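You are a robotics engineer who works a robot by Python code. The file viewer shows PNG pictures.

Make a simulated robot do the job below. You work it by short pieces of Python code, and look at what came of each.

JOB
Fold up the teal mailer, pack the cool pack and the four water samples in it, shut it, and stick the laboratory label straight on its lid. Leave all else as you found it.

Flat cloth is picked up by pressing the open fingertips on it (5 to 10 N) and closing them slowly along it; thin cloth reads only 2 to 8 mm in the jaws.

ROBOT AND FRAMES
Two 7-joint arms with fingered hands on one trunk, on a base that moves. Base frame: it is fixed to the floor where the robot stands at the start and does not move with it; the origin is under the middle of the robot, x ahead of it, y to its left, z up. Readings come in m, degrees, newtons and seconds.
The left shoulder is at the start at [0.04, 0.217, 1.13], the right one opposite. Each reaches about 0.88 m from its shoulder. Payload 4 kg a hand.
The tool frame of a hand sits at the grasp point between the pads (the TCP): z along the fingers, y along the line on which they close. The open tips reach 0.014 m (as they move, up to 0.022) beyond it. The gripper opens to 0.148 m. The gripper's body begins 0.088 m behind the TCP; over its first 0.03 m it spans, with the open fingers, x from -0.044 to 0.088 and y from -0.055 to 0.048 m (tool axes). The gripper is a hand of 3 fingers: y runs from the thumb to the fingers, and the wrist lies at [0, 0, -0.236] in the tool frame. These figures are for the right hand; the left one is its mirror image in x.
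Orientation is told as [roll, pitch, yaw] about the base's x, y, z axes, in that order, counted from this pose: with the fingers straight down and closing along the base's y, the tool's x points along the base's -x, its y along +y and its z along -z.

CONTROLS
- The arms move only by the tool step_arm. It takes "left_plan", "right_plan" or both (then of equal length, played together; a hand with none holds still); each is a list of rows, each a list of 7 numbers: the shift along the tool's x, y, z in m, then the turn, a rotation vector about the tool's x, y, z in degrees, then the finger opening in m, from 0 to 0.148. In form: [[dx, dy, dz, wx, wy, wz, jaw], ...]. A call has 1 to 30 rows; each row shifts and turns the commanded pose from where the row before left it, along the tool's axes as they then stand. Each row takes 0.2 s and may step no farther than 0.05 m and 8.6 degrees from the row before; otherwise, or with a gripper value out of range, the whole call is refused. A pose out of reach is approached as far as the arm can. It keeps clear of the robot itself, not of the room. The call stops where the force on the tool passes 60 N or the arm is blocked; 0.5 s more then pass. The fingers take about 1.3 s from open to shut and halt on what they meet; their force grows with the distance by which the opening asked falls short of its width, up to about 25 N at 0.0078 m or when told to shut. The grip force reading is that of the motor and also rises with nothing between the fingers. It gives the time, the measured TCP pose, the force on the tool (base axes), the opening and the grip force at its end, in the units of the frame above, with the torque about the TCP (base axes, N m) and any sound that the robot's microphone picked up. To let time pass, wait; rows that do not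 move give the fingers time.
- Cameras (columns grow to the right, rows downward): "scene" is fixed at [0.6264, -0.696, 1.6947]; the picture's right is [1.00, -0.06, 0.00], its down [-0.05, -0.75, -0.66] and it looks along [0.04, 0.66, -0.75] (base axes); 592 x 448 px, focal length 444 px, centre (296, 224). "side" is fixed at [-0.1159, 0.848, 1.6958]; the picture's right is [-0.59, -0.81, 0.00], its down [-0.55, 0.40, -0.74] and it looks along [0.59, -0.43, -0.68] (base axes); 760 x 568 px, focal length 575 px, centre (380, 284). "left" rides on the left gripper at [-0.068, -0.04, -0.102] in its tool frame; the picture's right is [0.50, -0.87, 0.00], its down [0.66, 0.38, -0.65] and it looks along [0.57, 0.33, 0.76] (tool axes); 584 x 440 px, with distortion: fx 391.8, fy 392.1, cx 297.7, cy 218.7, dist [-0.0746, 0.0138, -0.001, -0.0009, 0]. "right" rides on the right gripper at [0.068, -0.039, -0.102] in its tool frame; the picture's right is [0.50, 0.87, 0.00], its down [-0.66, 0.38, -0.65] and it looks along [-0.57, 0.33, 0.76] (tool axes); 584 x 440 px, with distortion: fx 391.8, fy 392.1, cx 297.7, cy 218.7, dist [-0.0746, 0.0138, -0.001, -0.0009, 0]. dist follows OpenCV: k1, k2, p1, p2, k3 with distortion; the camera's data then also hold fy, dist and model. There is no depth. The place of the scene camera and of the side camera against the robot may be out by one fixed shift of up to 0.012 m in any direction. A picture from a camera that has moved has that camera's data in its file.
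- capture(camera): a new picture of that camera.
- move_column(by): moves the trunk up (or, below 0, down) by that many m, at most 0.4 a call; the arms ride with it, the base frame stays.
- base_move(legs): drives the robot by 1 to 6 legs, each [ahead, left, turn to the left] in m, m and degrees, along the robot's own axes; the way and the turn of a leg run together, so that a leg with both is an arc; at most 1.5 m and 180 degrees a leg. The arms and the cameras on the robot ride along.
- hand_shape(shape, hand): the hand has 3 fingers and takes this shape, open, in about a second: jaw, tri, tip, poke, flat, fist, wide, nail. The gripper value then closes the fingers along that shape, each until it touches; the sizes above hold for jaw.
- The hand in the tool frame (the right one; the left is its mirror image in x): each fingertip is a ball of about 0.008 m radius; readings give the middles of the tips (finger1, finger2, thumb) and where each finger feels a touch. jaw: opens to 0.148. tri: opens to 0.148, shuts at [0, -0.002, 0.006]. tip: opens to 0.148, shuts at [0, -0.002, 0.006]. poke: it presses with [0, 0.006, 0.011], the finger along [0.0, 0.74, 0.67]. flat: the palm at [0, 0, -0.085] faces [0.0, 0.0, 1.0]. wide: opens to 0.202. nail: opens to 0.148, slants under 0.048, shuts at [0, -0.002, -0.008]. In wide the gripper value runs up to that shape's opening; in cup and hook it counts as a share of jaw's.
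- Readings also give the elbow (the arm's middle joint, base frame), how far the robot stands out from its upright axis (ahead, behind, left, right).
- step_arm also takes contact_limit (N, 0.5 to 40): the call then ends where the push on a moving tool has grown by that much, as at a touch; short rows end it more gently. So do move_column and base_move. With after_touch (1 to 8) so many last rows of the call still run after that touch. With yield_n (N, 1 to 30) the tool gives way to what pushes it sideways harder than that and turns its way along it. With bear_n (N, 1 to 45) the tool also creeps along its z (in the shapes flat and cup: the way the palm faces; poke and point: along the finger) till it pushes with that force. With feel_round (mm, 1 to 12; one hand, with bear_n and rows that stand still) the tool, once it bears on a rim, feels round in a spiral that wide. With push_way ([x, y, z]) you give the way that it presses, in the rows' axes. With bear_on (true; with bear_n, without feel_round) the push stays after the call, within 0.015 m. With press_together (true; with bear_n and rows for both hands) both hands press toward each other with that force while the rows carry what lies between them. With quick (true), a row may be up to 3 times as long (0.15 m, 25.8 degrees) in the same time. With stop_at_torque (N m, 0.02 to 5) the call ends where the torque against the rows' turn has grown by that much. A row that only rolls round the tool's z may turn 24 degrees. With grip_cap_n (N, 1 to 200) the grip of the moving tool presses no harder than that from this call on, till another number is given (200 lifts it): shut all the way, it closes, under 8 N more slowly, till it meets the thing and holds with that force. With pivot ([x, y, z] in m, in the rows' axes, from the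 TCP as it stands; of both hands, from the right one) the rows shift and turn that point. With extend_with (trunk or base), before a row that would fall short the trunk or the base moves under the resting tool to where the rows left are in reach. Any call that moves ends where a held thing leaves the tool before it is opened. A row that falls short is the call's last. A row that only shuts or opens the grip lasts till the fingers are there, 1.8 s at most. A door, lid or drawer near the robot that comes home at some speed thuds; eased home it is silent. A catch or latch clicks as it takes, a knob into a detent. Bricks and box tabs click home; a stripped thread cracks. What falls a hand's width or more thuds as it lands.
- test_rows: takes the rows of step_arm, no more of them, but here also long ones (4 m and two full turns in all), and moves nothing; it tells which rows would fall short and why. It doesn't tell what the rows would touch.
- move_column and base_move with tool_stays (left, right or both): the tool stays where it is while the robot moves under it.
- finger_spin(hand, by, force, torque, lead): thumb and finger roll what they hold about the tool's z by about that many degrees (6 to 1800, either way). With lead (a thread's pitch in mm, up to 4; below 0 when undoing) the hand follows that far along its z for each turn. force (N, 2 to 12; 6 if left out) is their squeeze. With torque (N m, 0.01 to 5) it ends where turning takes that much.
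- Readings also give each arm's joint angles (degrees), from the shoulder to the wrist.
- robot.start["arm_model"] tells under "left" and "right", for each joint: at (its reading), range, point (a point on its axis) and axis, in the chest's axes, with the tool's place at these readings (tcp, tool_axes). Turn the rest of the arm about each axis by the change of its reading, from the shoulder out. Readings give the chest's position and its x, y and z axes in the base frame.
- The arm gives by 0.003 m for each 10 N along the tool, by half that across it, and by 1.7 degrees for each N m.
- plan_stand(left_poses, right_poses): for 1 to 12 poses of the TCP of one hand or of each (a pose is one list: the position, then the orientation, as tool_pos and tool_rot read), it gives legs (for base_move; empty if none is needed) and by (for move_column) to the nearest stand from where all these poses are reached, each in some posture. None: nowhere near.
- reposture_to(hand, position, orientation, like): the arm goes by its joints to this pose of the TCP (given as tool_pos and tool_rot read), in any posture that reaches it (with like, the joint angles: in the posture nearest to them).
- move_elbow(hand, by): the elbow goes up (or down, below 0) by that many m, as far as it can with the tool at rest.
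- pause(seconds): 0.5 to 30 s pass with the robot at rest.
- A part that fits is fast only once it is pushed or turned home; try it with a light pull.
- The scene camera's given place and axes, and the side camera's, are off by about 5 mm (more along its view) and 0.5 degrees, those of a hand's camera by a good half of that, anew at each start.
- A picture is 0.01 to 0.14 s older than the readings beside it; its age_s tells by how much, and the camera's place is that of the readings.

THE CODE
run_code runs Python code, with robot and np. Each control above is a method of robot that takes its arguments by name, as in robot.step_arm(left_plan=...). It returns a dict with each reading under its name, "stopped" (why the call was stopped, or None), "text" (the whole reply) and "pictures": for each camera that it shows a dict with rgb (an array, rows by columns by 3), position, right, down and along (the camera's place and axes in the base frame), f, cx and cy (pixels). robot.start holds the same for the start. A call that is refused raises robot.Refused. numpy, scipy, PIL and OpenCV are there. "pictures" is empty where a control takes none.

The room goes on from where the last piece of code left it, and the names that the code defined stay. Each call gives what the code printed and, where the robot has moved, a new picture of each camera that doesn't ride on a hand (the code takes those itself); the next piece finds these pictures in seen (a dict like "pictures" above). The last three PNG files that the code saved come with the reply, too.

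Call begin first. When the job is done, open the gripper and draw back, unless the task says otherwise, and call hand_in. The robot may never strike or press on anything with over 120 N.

Request:
begin()

```text
The code runs in /workdir/runs/start0.
clock: 0.0
left_tool_pos: [0.403, 0.209, 1.0699]
left_tool_rot: [0.0, 0.2, 0.2]
left_contact_force: [-0.1, 1.5, 0.0]
left_moment: [0.01, 0.01, 0.01]
left_gripper_width: 0.1478
left_gripper_force: 0.1
left_shape: jaw
left_fingertips: [[-0.071, 0.0416, 0.0056], [0.0717, 0.0409, 0.0054], [-0.0002, -0.0824, 0.0066]]
left_joint angles: [111.6, 45.9, -83.1, 116.0, -112.8, 129.0, -62.5]
left_elbow: [0.2947, 0.4577, 1.2338]
right_tool_pos: [0.3503, -0.4564, 1.0375]
right_tool_rot: [0.0, 0.0, 0.0]
right_contact_force: [0.6, -0.1, 0.3]
right_moment: [0.02, -0.02, -0.01]
right_gripper_width: 0.1478
right_gripper_force: 0.1
right_shape: jaw
right_fingertips: [[0.0709, 0.0416, 0.0069], [-0.0713, 0.0408, 0.0062], [0.0, -0.0825, 0.0061]]
right_joint angles: [101.0, -8.8, 73.4, 112.4, 26.9, 128.3, -62.9]
right_elbow: [0.3967, -0.187, 1.2057]
trunk travel left (down, up): [-0.3, 0.206]
robot x, y, heading: [0.0022, 0.0005, -0.1]
stands out: [0.496, 0.276, 0.526, 0.546]
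chest position: [0.0048, 0.0002, 1.1284]
chest axes: [[1.0, 0.0, -0.0043], [0.0, 1.0, -0.0003], [0.0043, 0.0003, 1.0]]
at 0 s; pictures: scene, side
```

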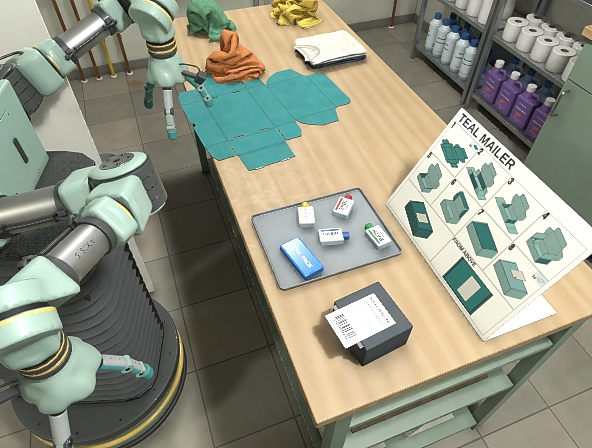

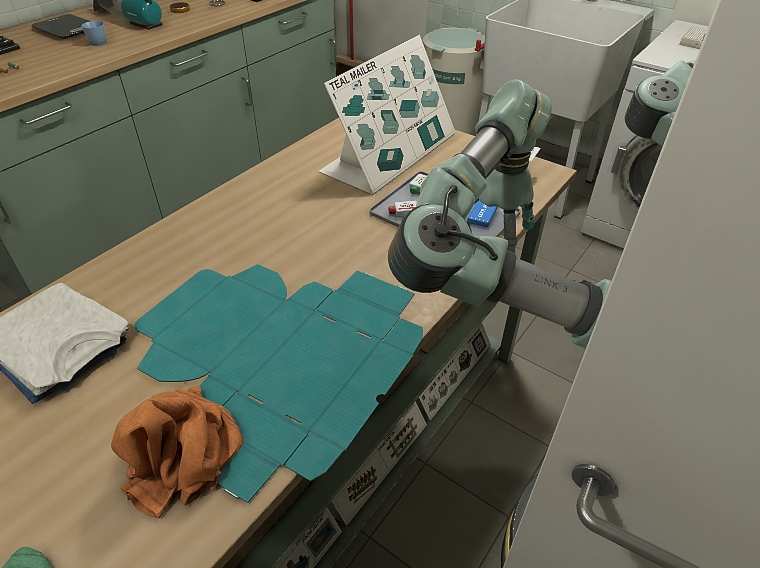

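```python
from PIL import Image
import cv2, time
print(robot.start.keys())
for k,v in robot.start['pictures'].items():
    print(k,{a:b for a,b in v.items() if a!='rgb'})
print(robot.start['arm_model'])
def crop(rgb,box,s,name):
    im=Image.fromarray(rgb).crop(box); im=im.resize((int(im.width*s),int(im.height*s)),Image.LANCZOS); im.save(name)
P=robot.start['pictures']
crop(P['scene']['rgb'],(380,100,592,345),4,'a.png')
crop(P['side']['rgb'],(120,240,440,520),3.5,'b.png')
L=robot.capture('left'); R=robot.capture('right')
print(L.keys())
Image.fromarray(np.hstack([L['pictures']['left']['rgb'],R['pictures']['right']['rgb']])).save('c.png')
print({a:b for a,b in L['pictures']['left'].items() if a!='rgb'})
```

```text
dict_keys(['stopped', 'text', 'clock', 'left_tool_pos', 'left_tool_rot', 'left_contact_force', 'left_moment', 'left_gripper_width', 'left_gripper_force', 'left_shape', 'left_fingertips', 'left_joint angles', 'left_elbow', 'right_tool_pos', 'right_tool_rot', 'right_contact_force', 'right_moment', 'right_gripper_width', 'right_gripper_force', 'right_shape', 'right_fingertips', 'right_joint angles', 'right_elbow', 'trunk travel left (down, up)', 'robot x, y, heading', 'stands out', 'chest position', 'chest axes', 'pictures', 'arm_model'])
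scene {'position': array([ 0.6264, -0.696 ,  1.6947]), 'right': array([ 0.998 , -0.0638,  0.    ]), 'down': array([-0.0478, -0.7478, -0.6622]), 'along': array([ 0.0422,  0.6609, -0.7493]), 'f': 444.2, 'cx': 296.0, 'cy': 224.0, 'age_s': 0.034}
right {'position': array([ 0.2818, -0.4952,  1.1382]), 'right': array([-5.015e-01,  8.651e-01, -3.000e-04]), 'down': array([0.655 , 0.3799, 0.6532]), 'along': array([ 0.5652,  0.3274, -0.7571]), 'f': 391.8, 'cx': 297.7, 'cy': 218.7, 'fy': 392.1, 'dist': array([-0.0746,  0.0138, -0.001 , -0.0009,  0.    ]), 'model': 'radial', 'age_s': 0.038}
left {'position': array([0.4705, 0.1697, 1.1692]), 'right': array([-0.4967, -0.8679,  0.001 ]), 'down': array([-0.6554,  0.3759,  0.6552]), 'along': array([-0.569 ,  0.3247, -0.7556]), 'f': 391.8, 'cx': 297.7, 'cy': 218.7, 'fy': 392.1, 'dist': array([-0.0746,  0.0138, -0.001 , -0.0009,  0.    ]), 'model': 'radial', 'age_s': 0.036}
side {'position': array([-0.1159,  0.848 ,  1.6958]), 'right': array([-0.5912, -0.8065,  0.    ]), 'down': array([-0.5468,  0.4008, -0.7352]), 'along': array([ 0.5929, -0.4346, -0.6779]), 'f': 574.9, 'cx': 380.0, 'cy': 284.0, 'age_s': 0.036}
{'left': {'at': [111.57, 45.95, -83.14, 116.04, -112.76, 129.05, -62.53], 'range': [[-66.0, 170.0], [-23.0, 147.0], [-147.0, 147.0], [2.0, 144.0], [-164.0, 164.0], [-164.0, 164.0], [-172.0, 172.0]], 'point': [[0.0351, 0.1461, 0.001], [0.0351, 0.2162, 0.001], [0.1058, 0.2949, 0.0294], [0.2894, 0.4579, 0.1068], [0.3392, 0.385, 0.1387], [0.3906, 0.2083, 0.181], [0.391, 0.2083, 0.126]], 'axis': [[0.0, -1.0, -0.0003], [-0.3717, -0.0003, 0.9284], [-0.6455, -0.7186, -0.2587], [0.4487, -0.0827, -0.8898], [-0.2719, 0.9358, -0.2242], [0.3934, 0.7693, 0.5034], [-0.0077, -0.0002, 1.0]], 'slides': [False, False, False, False, False, False, False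], 'tcp': [0.3924, 0.2083, -0.0546], 'tool_axes': [[-1.0, -0.0028, -0.0077], [-0.0028, 1.0, 0.0002], [0.0077, 0.0002, -1.0]]}, 'right': {'at': [100.98, -8.8, 73.4, 112.43, 26.94, 128.26, -62.95], 'range': [[-66.0, 170.0], [-23.0, 147.0], [-147.0, 147.0], [2.0, 144.0], [-164.0, 164.0], [-164.0, 164.0], [-172.0, 172.0]], 'point': [[0.0351, -0.1468, 0.0009], [0.0351, -0.2169, 0.0009], [0.1413, -0.2002, 0.022], [0.3918, -0.1895, 0.0805], [0.3941, -0.2792, 0.1082], [0.3396, -0.4555, 0.1482], [0.34, -0.4555, 0.0932]], 'axis': [[0.0, -1.0, -0.0003], [0.1947, 0.0003, -0.9809], [0.9693, 0.1529, 0.1925], [0.2294, -0.2821, -0.9315], [-0.2884, -0.9338, 0.2117], [0.3976, -0.7712, -0.4972], [0.0078, 0.0002, -1.0]], 'slides': [False, False, False, False, False, False, False], 'tcp': [0.3415, -0.4555, -0.0875], 'tool_axes': [[-1.0, 0.0002, -0.0078], [0.0002, 1.0, 0.0002], [0.0078, 0.0002, -1.0]]}}
Traceback (most recent call last):
  File "code1", line 13, in <module>
    L=robot.capture('left'); R=robot.capture('right')
TypeError: Robot.__getattr__.<locals>.call() takes 0 positional arguments but 1 was given
at 0 s; pictures: a.png, b.png
```

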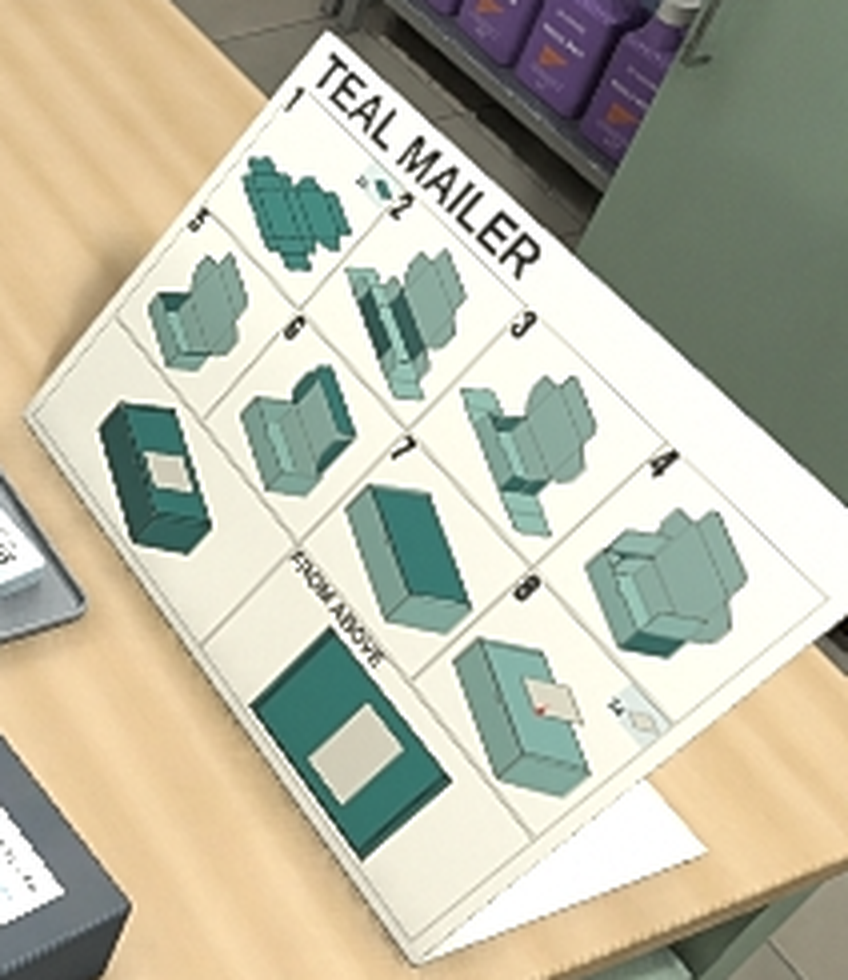

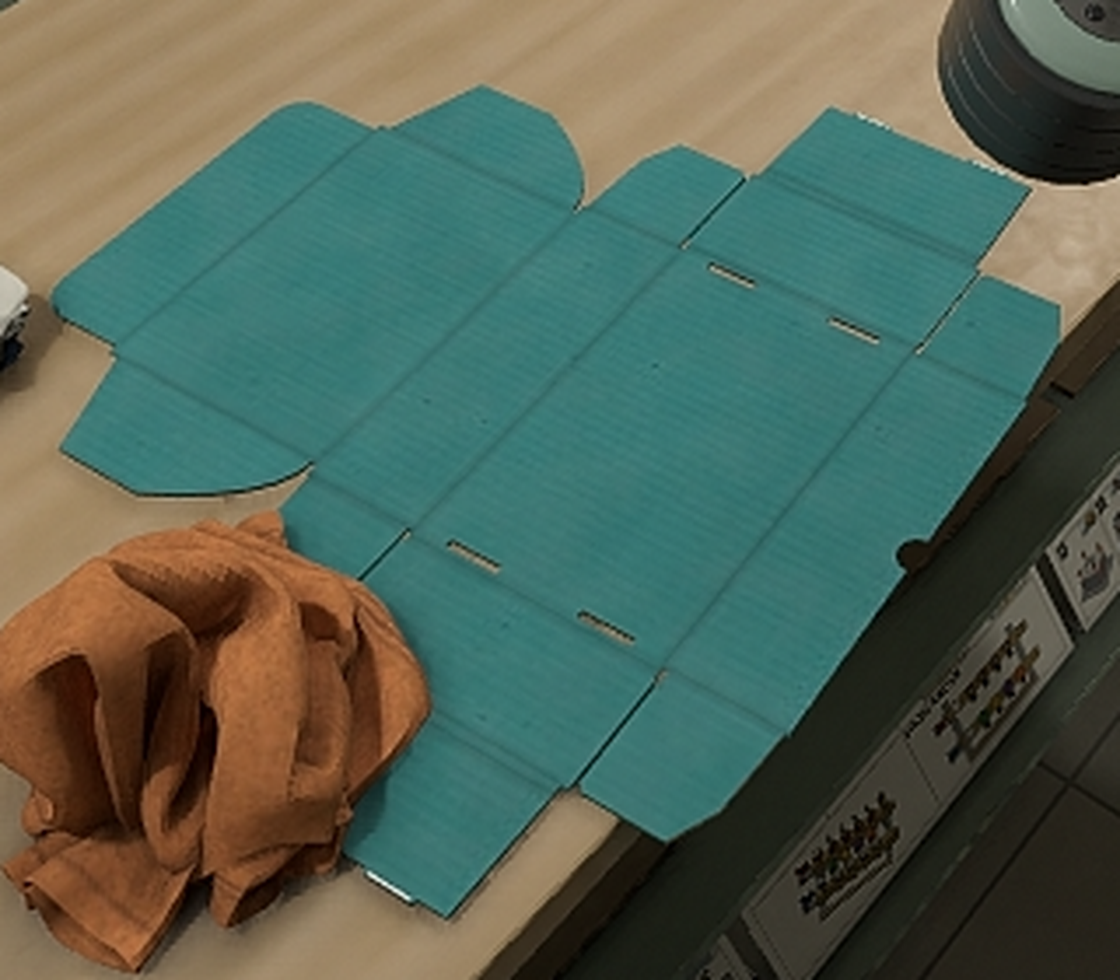

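```python
L=robot.capture(camera='left'); R=robot.capture(camera='right')
print(L.keys()); print(L['text'])
Image.fromarray(np.hstack([L['pictures']['left']['rgb'],R['pictures']['right']['rgb']])).save('c.png')
crop(P['scene']['rgb'],(160,20,400,200),4.5,'a.png')
crop(P['scene']['rgb'],(240,170,440,380),5,'b.png')
```

```text
dict_keys(['stopped', 'text', 'taken', 'pictures'])
taken
at 0 s; pictures: c.png, a.png, b.png
```

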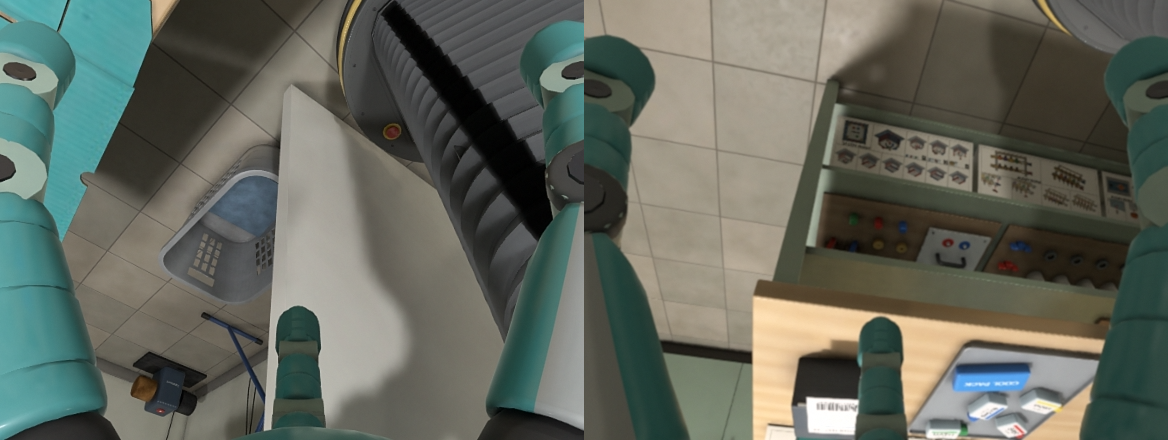

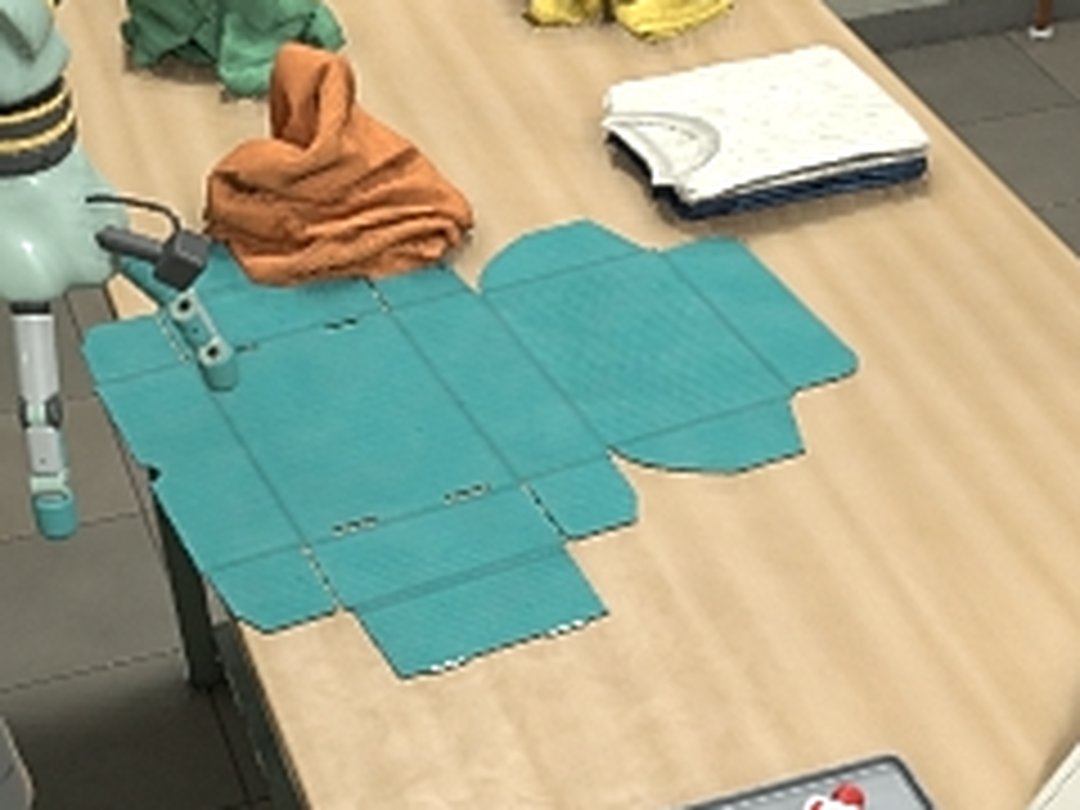

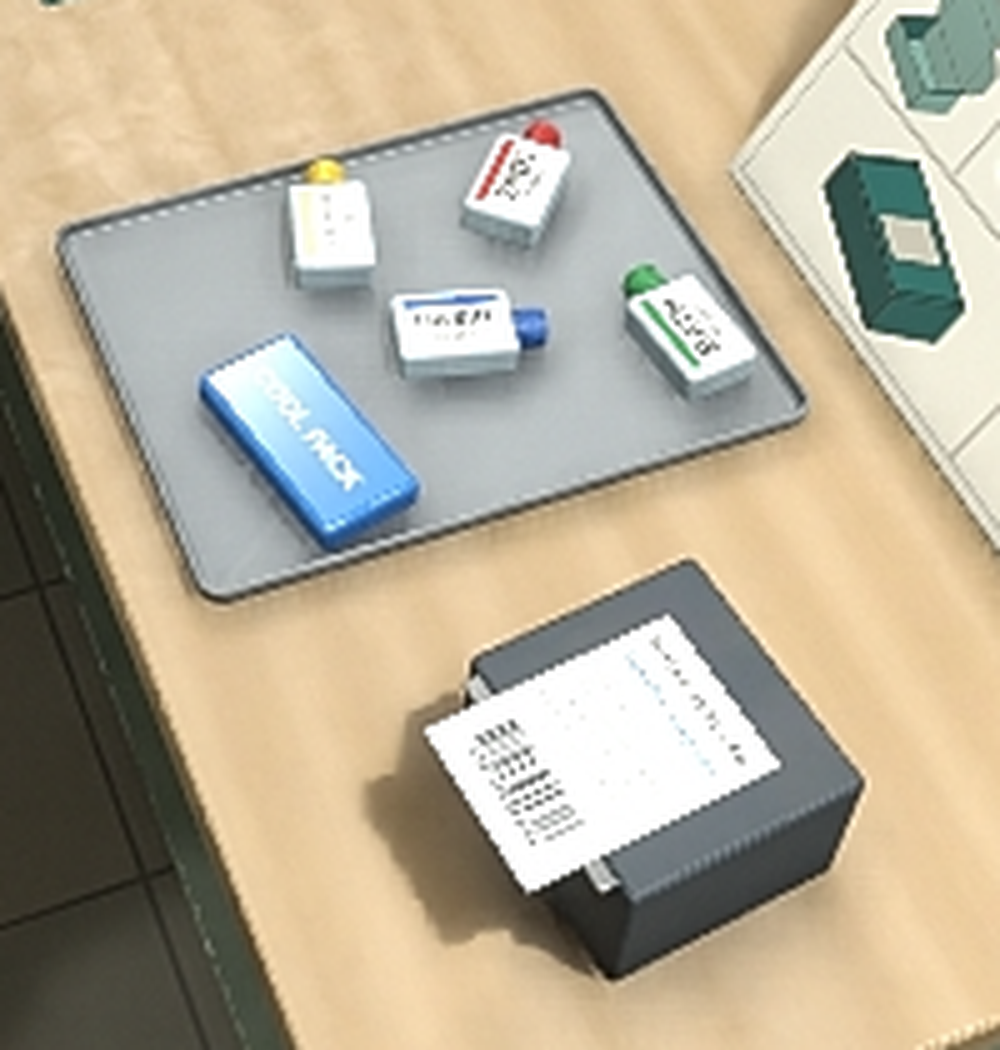

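```python
from scipy.spatial.transform import Rotation as Rot
np.set_printoptions(precision=4,suppress=True,linewidth=160)
def ray(c,u,v):
    if 'dist' in c:
        K=np.array([[c['f'],0,c['cx']],[0,c['fy'],c['cy']],[0,0,1]])
        p=cv2.undistortPoints(np.array([[[u,v]]],float),K,np.array(c['dist'],float))[0,0]
    else: p=((u-c['cx'])/c['f'],(v-c['cy'])/c['f'])
    d=np.array(c['along'])+p[0]*np.array(c['right'])+p[1]*np.array(c['down'])
    return np.array(c['position'],float),d/np.linalg.norm(d)
def onz(c,u,v,z):
    o,d=ray(c,u,v); return o+d*(z-o[2])/d[2]
def proj(c,p):
    p=np.atleast_2d(np.array(p,float)); q=p-np.array(c['position'])
    X=np.stack([q@c['right'],q@c['down'],q@c['along']],1)
    x=X[:,0]/X[:,2]; y=X[:,1]/X[:,2]
    if 'dist' in c:
        k1,k2,p1,p2,k3=c['dist']; r2=x*x+y*y; f=1+k1*r2+k2*r2**2+k3*r2**3
        x,y=x*f+2*p1*x*y+p2*(r2+2*x*x), y*f+p1*(r2+2*y*y)+2*p2*x*y
    return np.stack([c['cx']+c['f']*x,c['cy']+c.get('fy',c['f'])*y],1)
def tri(obs):
    A=np.zeros((3,3));b=np.zeros(3);rs=[]
    for c,u,v in obs:
        o,d=ray(c,u,v);M=np.eye(3)-np.outer(d,d);A+=M;b+=M@o;rs.append((o,M))
    p=np.linalg.solve(A,b);return p,[float(round(np.linalg.norm(M@(p-o)),4)) for o,M in rs]
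S=P['scene'];D=P['side']
for a,b in [((249.3,170.7),(414.6,293.7)),((294.9,156),(357.7,270.6)),((193.8,124.9),(380.6,398.6)),((338.4,120.4),(257.7,264.6)),((290,68.9),(137.4,368.3))]:
    print(tri([(S,*a),(D,*b)]))
def ortho(c,z,x0,x1,y0,y1,res=0.001,grid=0.05):
    # top view: up = +x, left = +y
    xs=np.arange(x1,x0,-res);ys=np.arange(y1,y0,-res)
    X,Y=np.meshgrid(xs,ys,indexing='ij')
    uv=proj(c,np.stack([X.ravel(),Y.ravel(),np.full(X.size,z)],1)).reshape(*X.shape,2).astype(np.float32)
    im=cv2.remap(c['rgb'],uv[...,0]-0.5,uv[...,1]-0.5,cv2.INTER_CUBIC).copy()
    if grid:
        for x in np.arange(np.ceil(x0/grid)*grid,x1,grid):
            r=int(round((x1-x)/res)); cv2.line(im,(0,r),(12,r),(255,0,0),1); cv2.putText(im,'%.2f'%x,(14,r+4),0,0.4,(255,0,0),1)
            for y in np.arange(np.ceil(y0/grid)*grid,y1,grid):
                cv2.circle(im,(int(round((y1-y)/res)),r),1,(255,0,0),-1)
        for y in np.arange(np.ceil(y0/grid)*grid,y1,grid):
            r=int(round((y1-y)/res)); cv2.line(im,(r,0),(r,12),(255,0,0),1); cv2.putText(im,'%.2f'%y,(r-14,24),0,0.4,(255,0,0),1)
    return im
```

```text
(array([0.5556, 0.2627, 0.8479]), [0.0015, 0.0015])
(array([0.6889, 0.3185, 0.8481]), [0.0013, 0.0013])
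(array([0.3788, 0.4841, 0.852 ]), [0.0, 0.0])
(array([0.8398, 0.4883, 0.8467]), [0.0018, 0.0018])
(array([0.7015, 0.8093, 0.851 ]), [0.0016, 0.0016])
at 0 s; pictures: none, as the robot has not moved
```

```python
Image.fromarray(ortho(S,0.85,0.25,1.25,-0.45,1.1,0.0014,0.1)).save('a.png')
Image.fromarray(ortho(D,0.85,0.25,1.0,0.15,1.05,0.0009,0.05)).save('b.png')
```

```text
at 0 s; pictures: a.png, b.png
```

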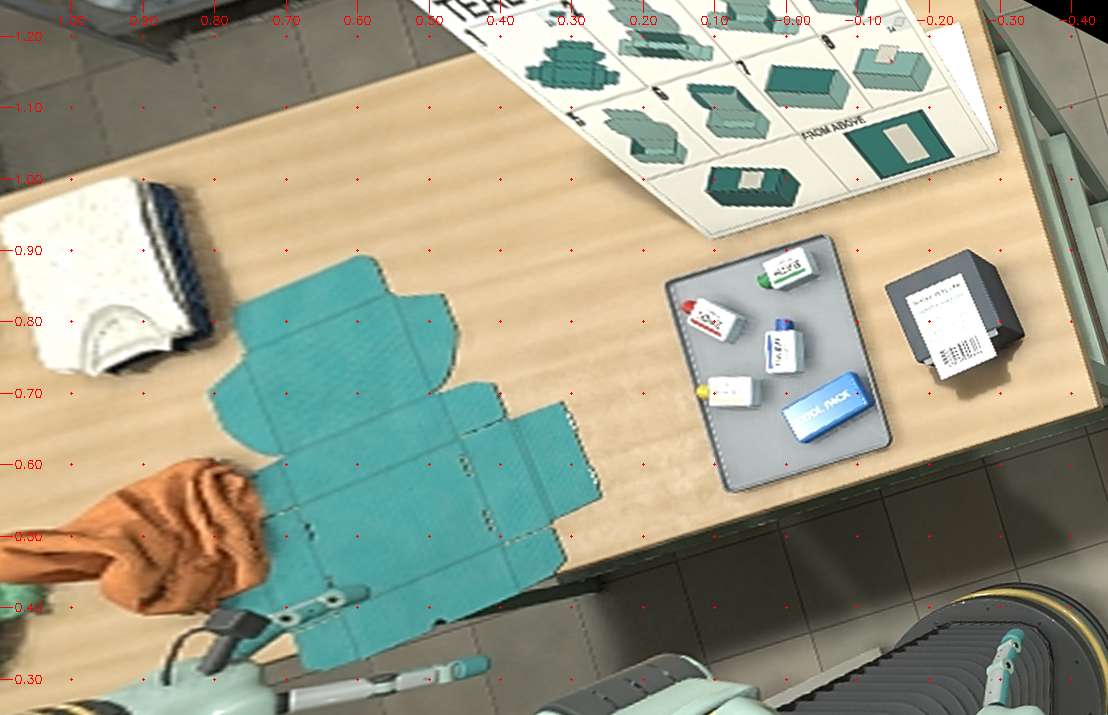

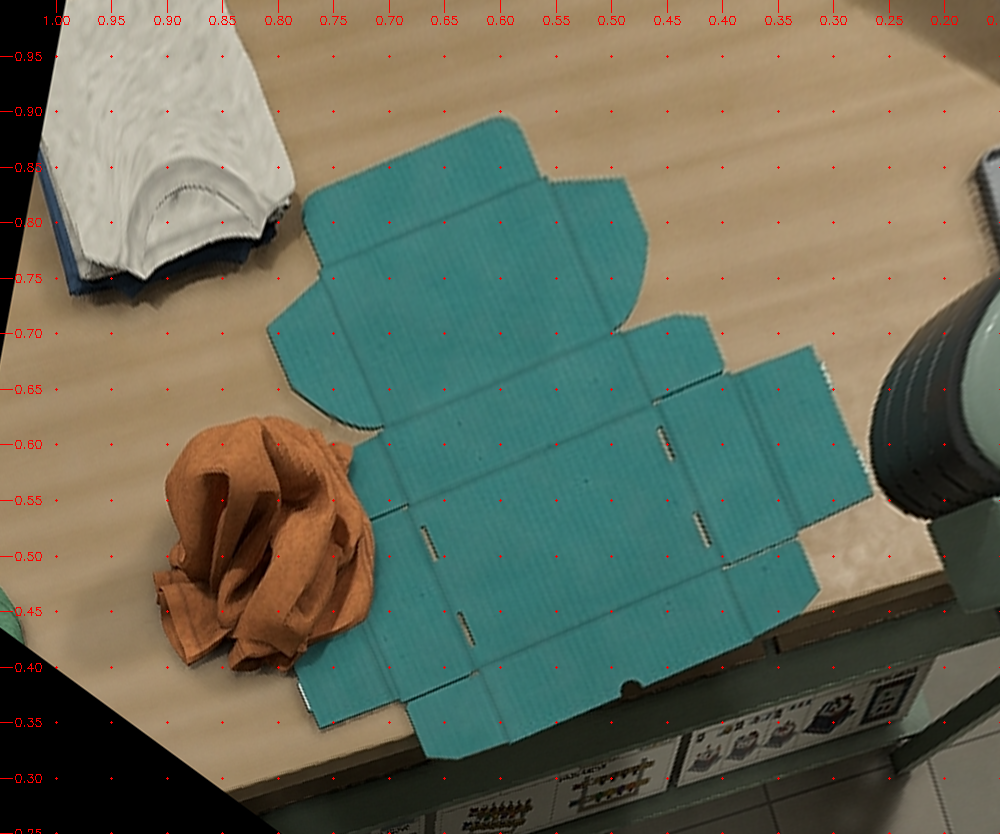

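```python
Lc=L['pictures']['left']
print('panel corner',onz(Lc,290,85,0),onz(Lc,272,300,0), onz(Lc,430,185,0))
print('basket',onz(Lc,165,265,0.3),onz(Lc,270,150,0.0))
print('table edge',onz(S,318,425,0.848),onz(S,205,150,0.848),onz(S,590,315,0.848))
R0=np.diag([-1.,1,-1])
def rpy2R(r): return Rot.from_euler('xyz',r,degrees=True).as_matrix()@R0
def R2rpy(M): return Rot.from_matrix(M@R0.T).as_euler('xyz',degrees=True)
ST=dict(robot.start)
def upd(r):
    for k,v in r.items():
        if k not in('pictures',): ST[k]=v
    return r
def pose(h): return np.array(ST[h+'_tool_pos'],float),rpy2R(ST[h+'_tool_rot'])
print(pose('left'))
print([m for m in dir(robot) if not m.startswith('_')])
Image.fromarray(ortho(S,0.0,-0.9,1.0,-1.0,1.8,0.003,0.2)).save('a.png')
```

```text
panel corner [0.0723 0.4232 0.    ] [-0.7997  1.0383  0.    ] [-0.5109  0.1642  0.    ]
basket [-0.1418  1.0239  0.3   ] [-0.0918  0.5996 -0.    ]
table edge [ 0.6829 -0.4382  0.848 ] [0.422  0.3621 0.848 ] [ 1.2894 -0.2506  0.848 ]
(array([0.403 , 0.209 , 1.0699]), array([[-1.    , -0.0035, -0.0035],
       [-0.0035,  1.    , -0.    ],
       [ 0.0035,  0.    , -1.    ]]))
['Refused', 'start']
at 0 s; pictures: a.png
```

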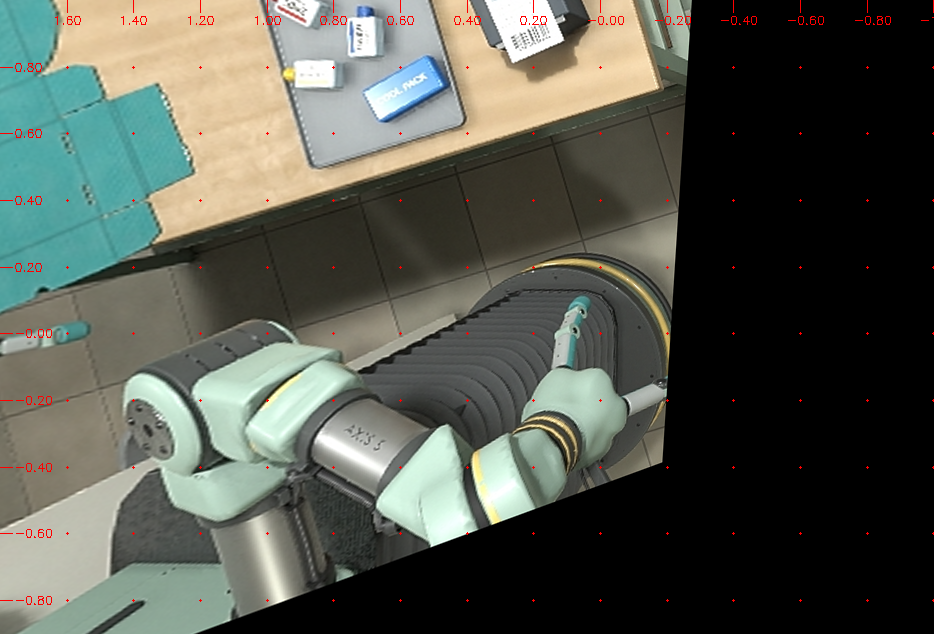

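```python
from scipy.spatial.transform import Slerp
JAW={'left':0.148,'right':0.148}
def mkrows(p0,Ra,wps,jaw0,step=0.04,ang=7.0,nmin=None):
    # wps: list of (p,R,jaw[,n])
    rows=[];p=p0.copy();Rm=Ra.copy();j=jaw0
    for w in wps:
        p1=np.array(w[0],float) if w[0] is not None else p.copy();R1=w[1] if w[1] is not None else Rm.copy();j1=w[2] if len(w)>2 and w[2] is not None else j
        rv=Rot.from_matrix(Rm.T@R1).as_rotvec()
        n=max(1,int(np.ceil(np.linalg.norm(p1-p)/step-1e-9)),int(np.ceil(np.degrees(np.linalg.norm(rv))/ang-1e-9)))
        if len(w)>3 and w[3]: n=max(n,w[3])
        dp=(p1-p)/n;dR=Rot.from_rotvec(rv/n).as_matrix()
        for i in range(n):
            rows.append([*(Rm.T@dp),*np.degrees(rv/n),j1]);Rm=Rm@dR
        p=p1;j=j1
    return [[float(x) for x in r] for r in rows]
def show(h=None):
    for k in ([h] if h else ['left','right']):
        print(k[0].upper(),'p',ST[k+'_tool_pos'],'r',ST[k+'_tool_rot'],'F',ST[k+'_contact_force'],'w',ST[k+'_gripper_width'],'g',ST[k+'_gripper_force'],'el',ST[k+'_elbow'])
def extra(r):
    known=('clock','left_','right_','trunk travel','robot x','stands out','chest ')
    return ' | '.join(l for l in r['text'].split('\n') if l.strip() and not l.startswith(known))
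def path(h,wps,step=0.04,ang=7.0,quiet=False,**kw):
    p,Rm=pose(h);rows=mkrows(p,Rm,wps,JAW[h],step,ang)
    for i in range(0,len(rows),30):
        r=upd(robot.step_arm(**{h+'_plan':rows[i:i+30]},**kw));JAW[h]=rows[i:i+30][-1][6]
        e=extra(r)
        if e and not quiet: print('  >',e)
        if r['stopped']: print('STOPPED',r['stopped']);break
    if not quiet: show(h)
    return r
def move(h,p=None,R=None,jaw=None,**kw): return path(h,[(p,R,jaw)],**kw)
def test(h,wps):
    p,Rm=pose(h);rows=mkrows(p,Rm,wps,JAW[h],4,179)
    return robot.test_rows(**{h+'_plan':rows})['text']
def cap(c,name=None,s=1):
    d=robot.capture(camera=c)['pictures'][c]
    if name:
        im=Image.fromarray(d['rgb']); im=im.resize((int(im.width*s),int(im.height*s)),Image.LANCZOS); im.save(name)
    return d
CAMP={'left':np.array([-0.068,-0.04,-0.102]),'right':np.array([0.068,-0.039,-0.102])}
def camaxes(h):
    c=robot.start['pictures'][h];Rm=rpy2R(robot.start[h+'_tool_rot'])
    return Rm.T@np.stack([c['right'],c['down'],c['along']],1)
CAMR={h:camaxes(h) for h in('left','right')}
def campose(h,cpos,target,down=(0,0,-1)):
    a=np.array(target,float)-cpos;a/=np.linalg.norm(a);d=np.array(down,float);d-=a*(d@a);d/=np.linalg.norm(d);r=np.cross(d,a)
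    Rm=np.stack([r,d,a],1)@CAMR[h].T
    return np.array(cpos)-Rm@CAMP[h],Rm
print(tri([(S,462.5,108),(D,325,83)]),tri([(S,387,203),(D,372,194)]),tri([(S,484,341),(D,455,133)]))
for dn in [(0,0,1),(0,1,1),(0,-1,1)]:
    p,Rm=campose('right',np.array([0.62,-0.17,1.2]),(1.04,-0.07,1.0),dn)
    print(p,R2rpy(Rm),Rm[:,2]);print(test('right',[(p,Rm)]))
```

```text
(array([1.0624, 0.1512, 1.107 ]), [0.001, 0.001]) (array([0.9215, 0.1131, 0.8449]), [0.0006, 0.0006]) (array([ 1.0463, -0.2906,  0.8397]), [0.0015, 0.0015])
[ 0.7305 -0.144   1.1394] [ 12.8073 -20.8988 -19.0761] [ 0.4011  0.0958 -0.9109]
every row is in reach
right fingertips at the last pose, as now bent (base frame): [[0.679, -0.082, 1.118], [0.805, -0.125, 1.169], [0.712, -0.22, 1.118]]
[ 0.7325 -0.1486  1.1415] [-30.3639 -30.3926  19.7353] [ 0.5815 -0.3284 -0.7442]
right hand would fall short: row 1 (row 1: joint 2, 6 at its end (1 is at the shoulder); short by 0.296 m and 26.0 degrees; another posture of the arm reaches the last pose; with extend_with the robot looks for a place from which the rows are in reach)
right fingertips at the last pose, as now bent (base frame): [[0.675, -0.133, 1.085], [0.791, -0.092, 1.156], [0.739, -0.223, 1.174]]
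[ 0.7301 -0.1383  1.1416] [ 44.5399  11.9472 -44.0118] [ 0.3812  0.607  -0.6973]
every row is in reach
right fingertips at the last pose, as now bent (base frame): [[0.706, -0.068, 1.182], [0.806, -0.165, 1.152], [0.682, -0.167, 1.083]]
at 0 s; pictures: scene, side
```

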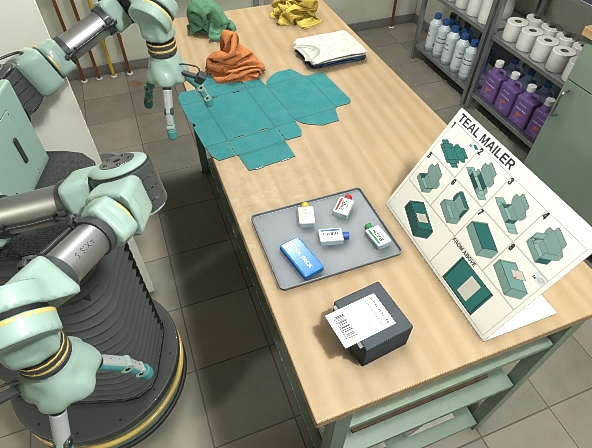

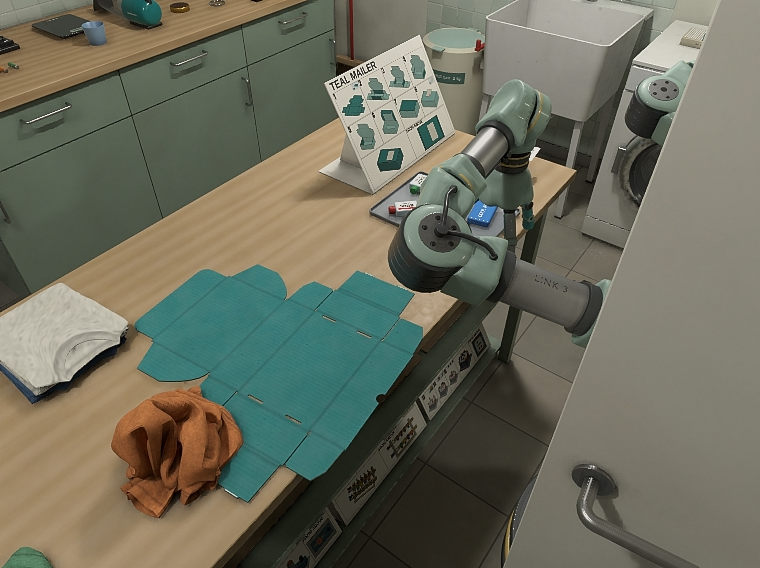

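```python
p,Rm=campose('right',np.array([0.66,-0.15,1.2]),(1.05,-0.07,1.0),(0,0,1))
print(test('right',[(p,Rm)]))
path('right',[((0.45,-0.4,1.14),None),(p,Rm)])
c1=cap('right')
Image.fromarray(c1['rgb'][::-1,::-1]).resize((1168,880),Image.LANCZOS).save('a.png')
```

```text
right hand would fall short: row 1 (row 1: the arm is stretched; short by 0.054 m and 3.0 degrees; the last pose is in reach with the trunk moved by 0.2 m; with extend_with the robot looks for a place from which the rows are in reach)
right fingertips at the last pose, as now bent (base frame): [[0.719, -0.064, 1.116], [0.845, -0.111, 1.163], [0.748, -0.203, 1.116]]
  > right hand out of reach, approached as far as the arm can: row 14 (row 14: the arm is stretched; short by 0.027 m and 2.0 degrees) | right joints allow a turn about the tool's z of: [110.0, -240.0]
R p [0.7234, -0.1663, 1.1366] r [9.5, -16.5, -16.8] F [0.5, 0.2, -0.3] w 0.1478 g 0.1 el [0.3804, -0.1932, 1.2591]
at 4 s; pictures: scene, side, a.png
```

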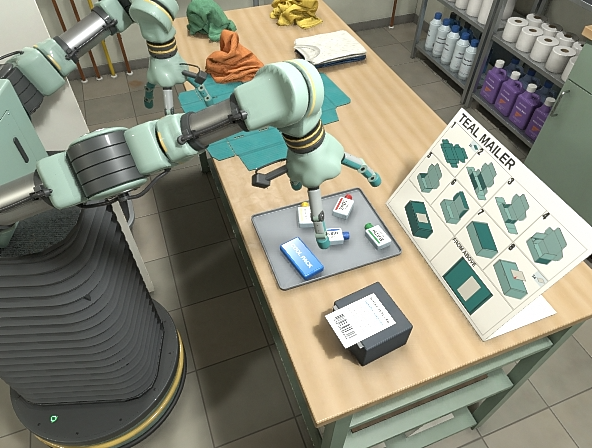

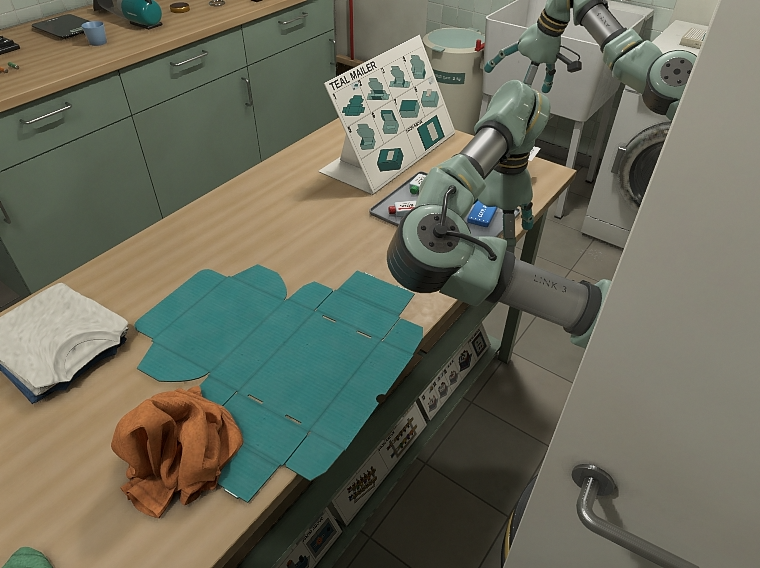

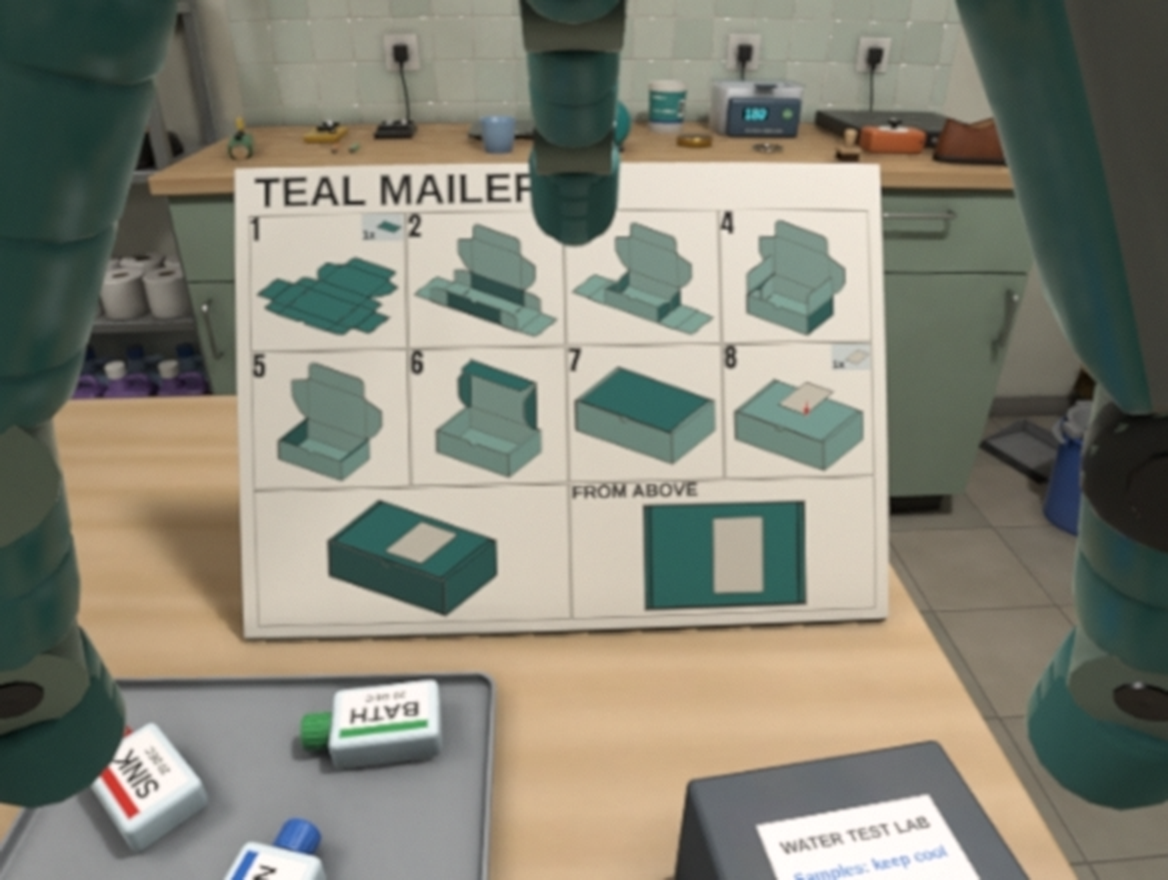

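```python
im=c1['rgb'][::-1,::-1]
crop(im,(120,100,445,320),4,'a.png')
for uv in [(716,0),(610,284),(503,568)]:
    o,d=ray(D,*uv); print([ (o+d*(yy-o[1])/d[1]).round(3) for yy in (0.44,0.42,0.40)])
o,d=ray(D,580,478);print('handle',[ (o+d*(yy-o[1])/d[1]).round(3) for yy in (0.44,0.42,0.40,0.38)])
for uv in [(36,95),(90,150),(140,262)]:
    o,d=ray(S,*uv); print('scene',[ (o+d*(yy-o[1])/d[1]).round(3) for yy in (0.44,0.42,0.40)])
crop(seen['scene']['rgb'],(0,0,260,330),3,'b.png')
```

```text
[array([0.075, 0.44 , 1.579]), array([0.085, 0.42 , 1.574]), array([0.094, 0.4  , 1.568])]
[array([0.076, 0.44 , 1.331]), array([0.086, 0.42 , 1.313]), array([0.095, 0.4  , 1.295])]
[array([0.08 , 0.44 , 0.658]), array([0.089, 0.42 , 0.607]), array([0.099, 0.4  , 0.556])]
handle [array([0.027, 0.44 , 1.044]), array([0.034, 0.42 , 1.012]), array([0.041, 0.4  , 0.98 ]), array([0.048, 0.38 , 0.949])]
scene [array([-0.029,  0.44 ,  1.003]), array([-0.017,  0.42 ,  1.016]), array([-0.006,  0.4  ,  1.028])]
scene [array([0.051, 0.44 , 0.804]), array([0.061, 0.42 , 0.82 ]), array([0.071, 0.4  , 0.835])]
scene [array([0.053, 0.44 , 0.216]), array([0.064, 0.42 , 0.242]), array([0.074, 0.4  , 0.268])]
at 4 s; pictures: a.png, b.png
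```

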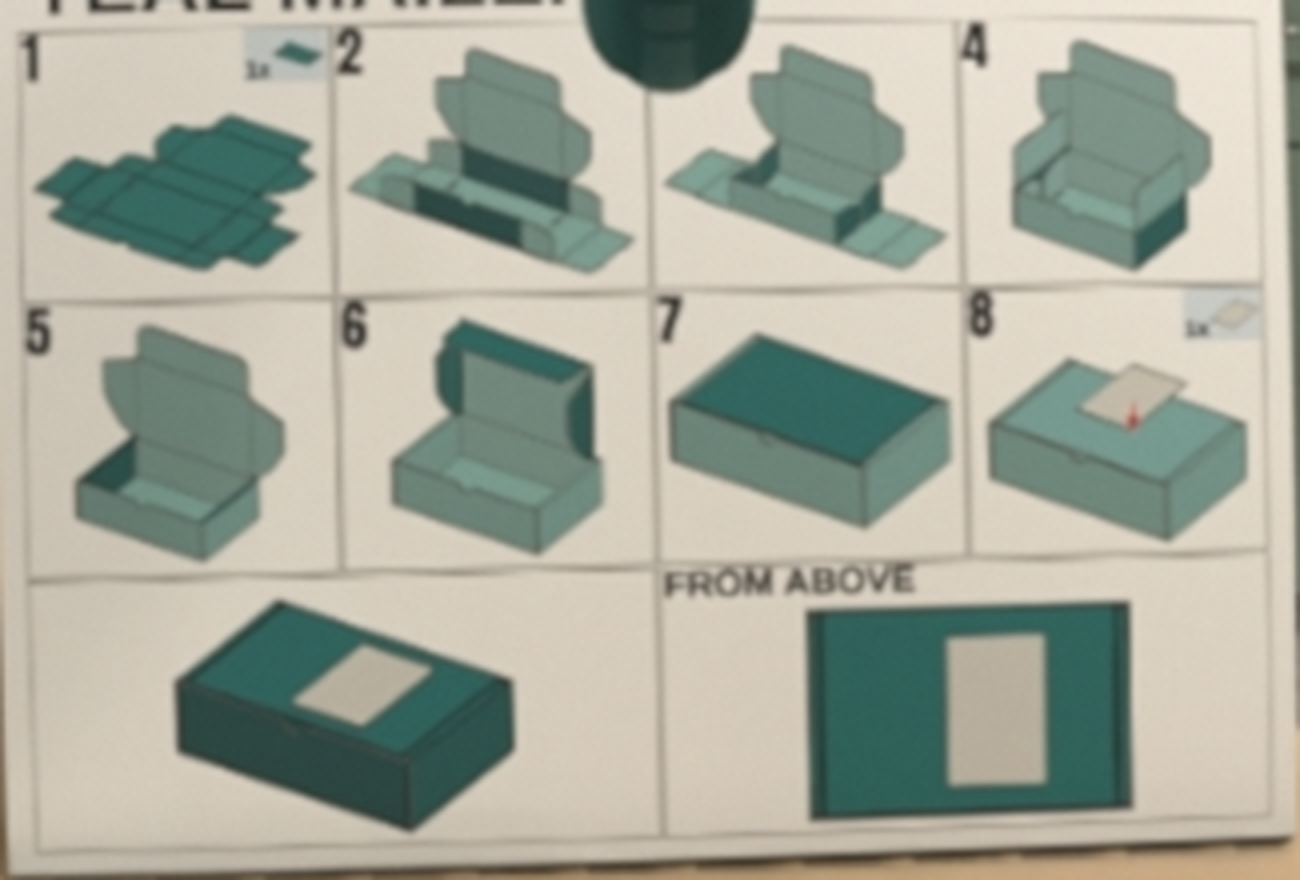

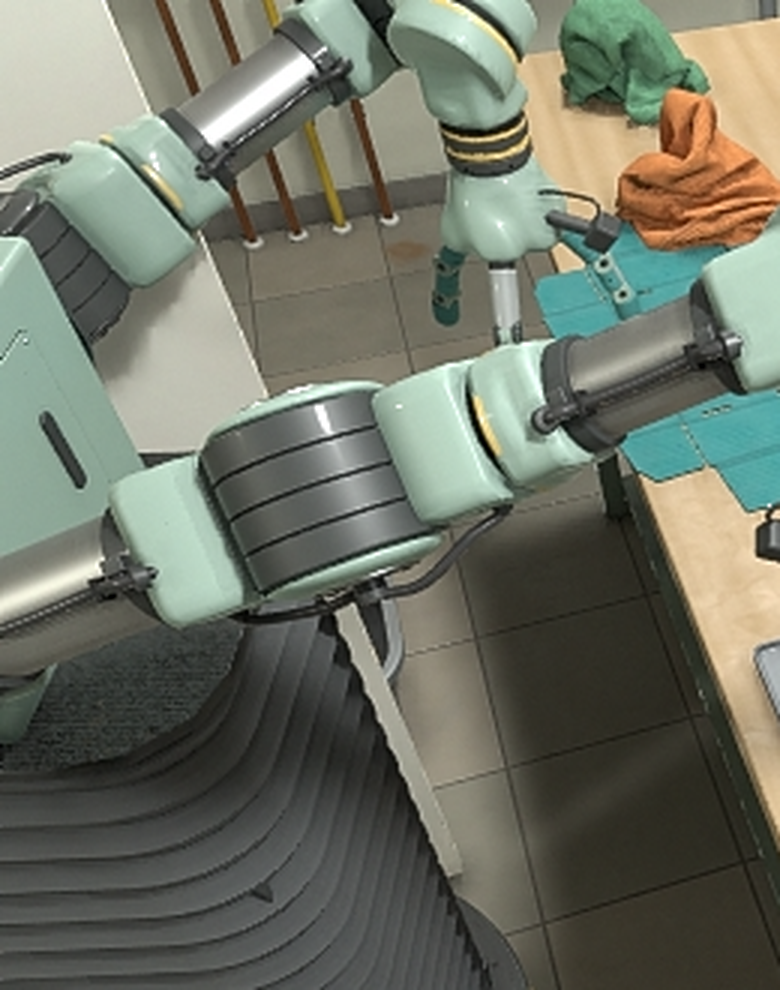

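```python
move('right',(0.42,-0.3,1.1),rpy2R((0,0,0)))
r=upd(robot.move_column(by=0.12));print(extra(r))
a=np.radians(18)
r=upd(robot.base_move(legs=[[0.16*np.cos(a),0.16*np.sin(a),0]]));print(extra(r),r['stopped'])
r=upd(robot.base_move(legs=[[0,0,18]]));print(extra(r),r['stopped'])
print(r['text'])
```

```text
> right hand out of reach, approached as far as the arm can: row 4 (row 4: the arm would meet the robot's body; short by 0.011 m and 1.0 degrees) | right joints allow a turn about the tool's z of: [0.0, -220.0]
R p [0.5925, -0.2219, 1.1206] r [4.8, -10.0, -9.4] F [0.2, 0.0, 0.4] w 0.1478 g 0.1 el [0.2863, -0.1278, 1.3846]

 None
 None
clock: 14.7
left_tool_pos: [0.4691, 0.3713, 1.1906]
left_tool_rot: [-0.1, 0.1, 18.0]
left_contact_force: [-0.1, 1.3, 1.0]
left_moment: [0.01, 0.02, 0.02]
left_gripper_width: 0.1478
left_gripper_force: 0.1
left_shape: jaw
left_fingertips: [[-0.071, 0.0416, 0.0056], [0.0717, 0.0409, 0.0054], [-0.0002, -0.0824, 0.0066]]
left_joint angles: [111.6, 46.0, -83.1, 116.0, -112.7, 129.2, -62.6]
left_elbow: [0.29, 0.5744, 1.3547]
right_tool_pos: [0.7833, 0.0193, 1.2398]
right_tool_rot: [4.8, -10.2, 8.5]
right_contact_force: [-0.2, 1.6, -0.3]
right_moment: [0.02, -0.02, 0.0]
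right_gripper_width: 0.1478
right_gripper_force: 0.0
right_shape: jaw
right_fingertips: [[0.0709, 0.0416, 0.0069], [-0.0713, 0.0408, 0.0062], [0.0, -0.0825, 0.0061]]
right_joint angles: [140.4, -16.5, 146.8, 74.6, 17.3, 82.9, 46.8]
right_elbow: [0.4622, 0.0137, 1.5097]
trunk travel left (down, up): [-0.42, 0.086]
robot x, y, heading: [0.149, 0.0496, 18.1]
stands out: [0.68, 0.276, 0.527, 0.313]
chest position: [0.1556, 0.0517, 1.2486]
chest axes: [[0.9513, 0.3082, -0.0043], [-0.3082, 0.9513, -0.0015], [0.0036, 0.0028, 1.0]]
at 15 s; pictures: scene, side
```

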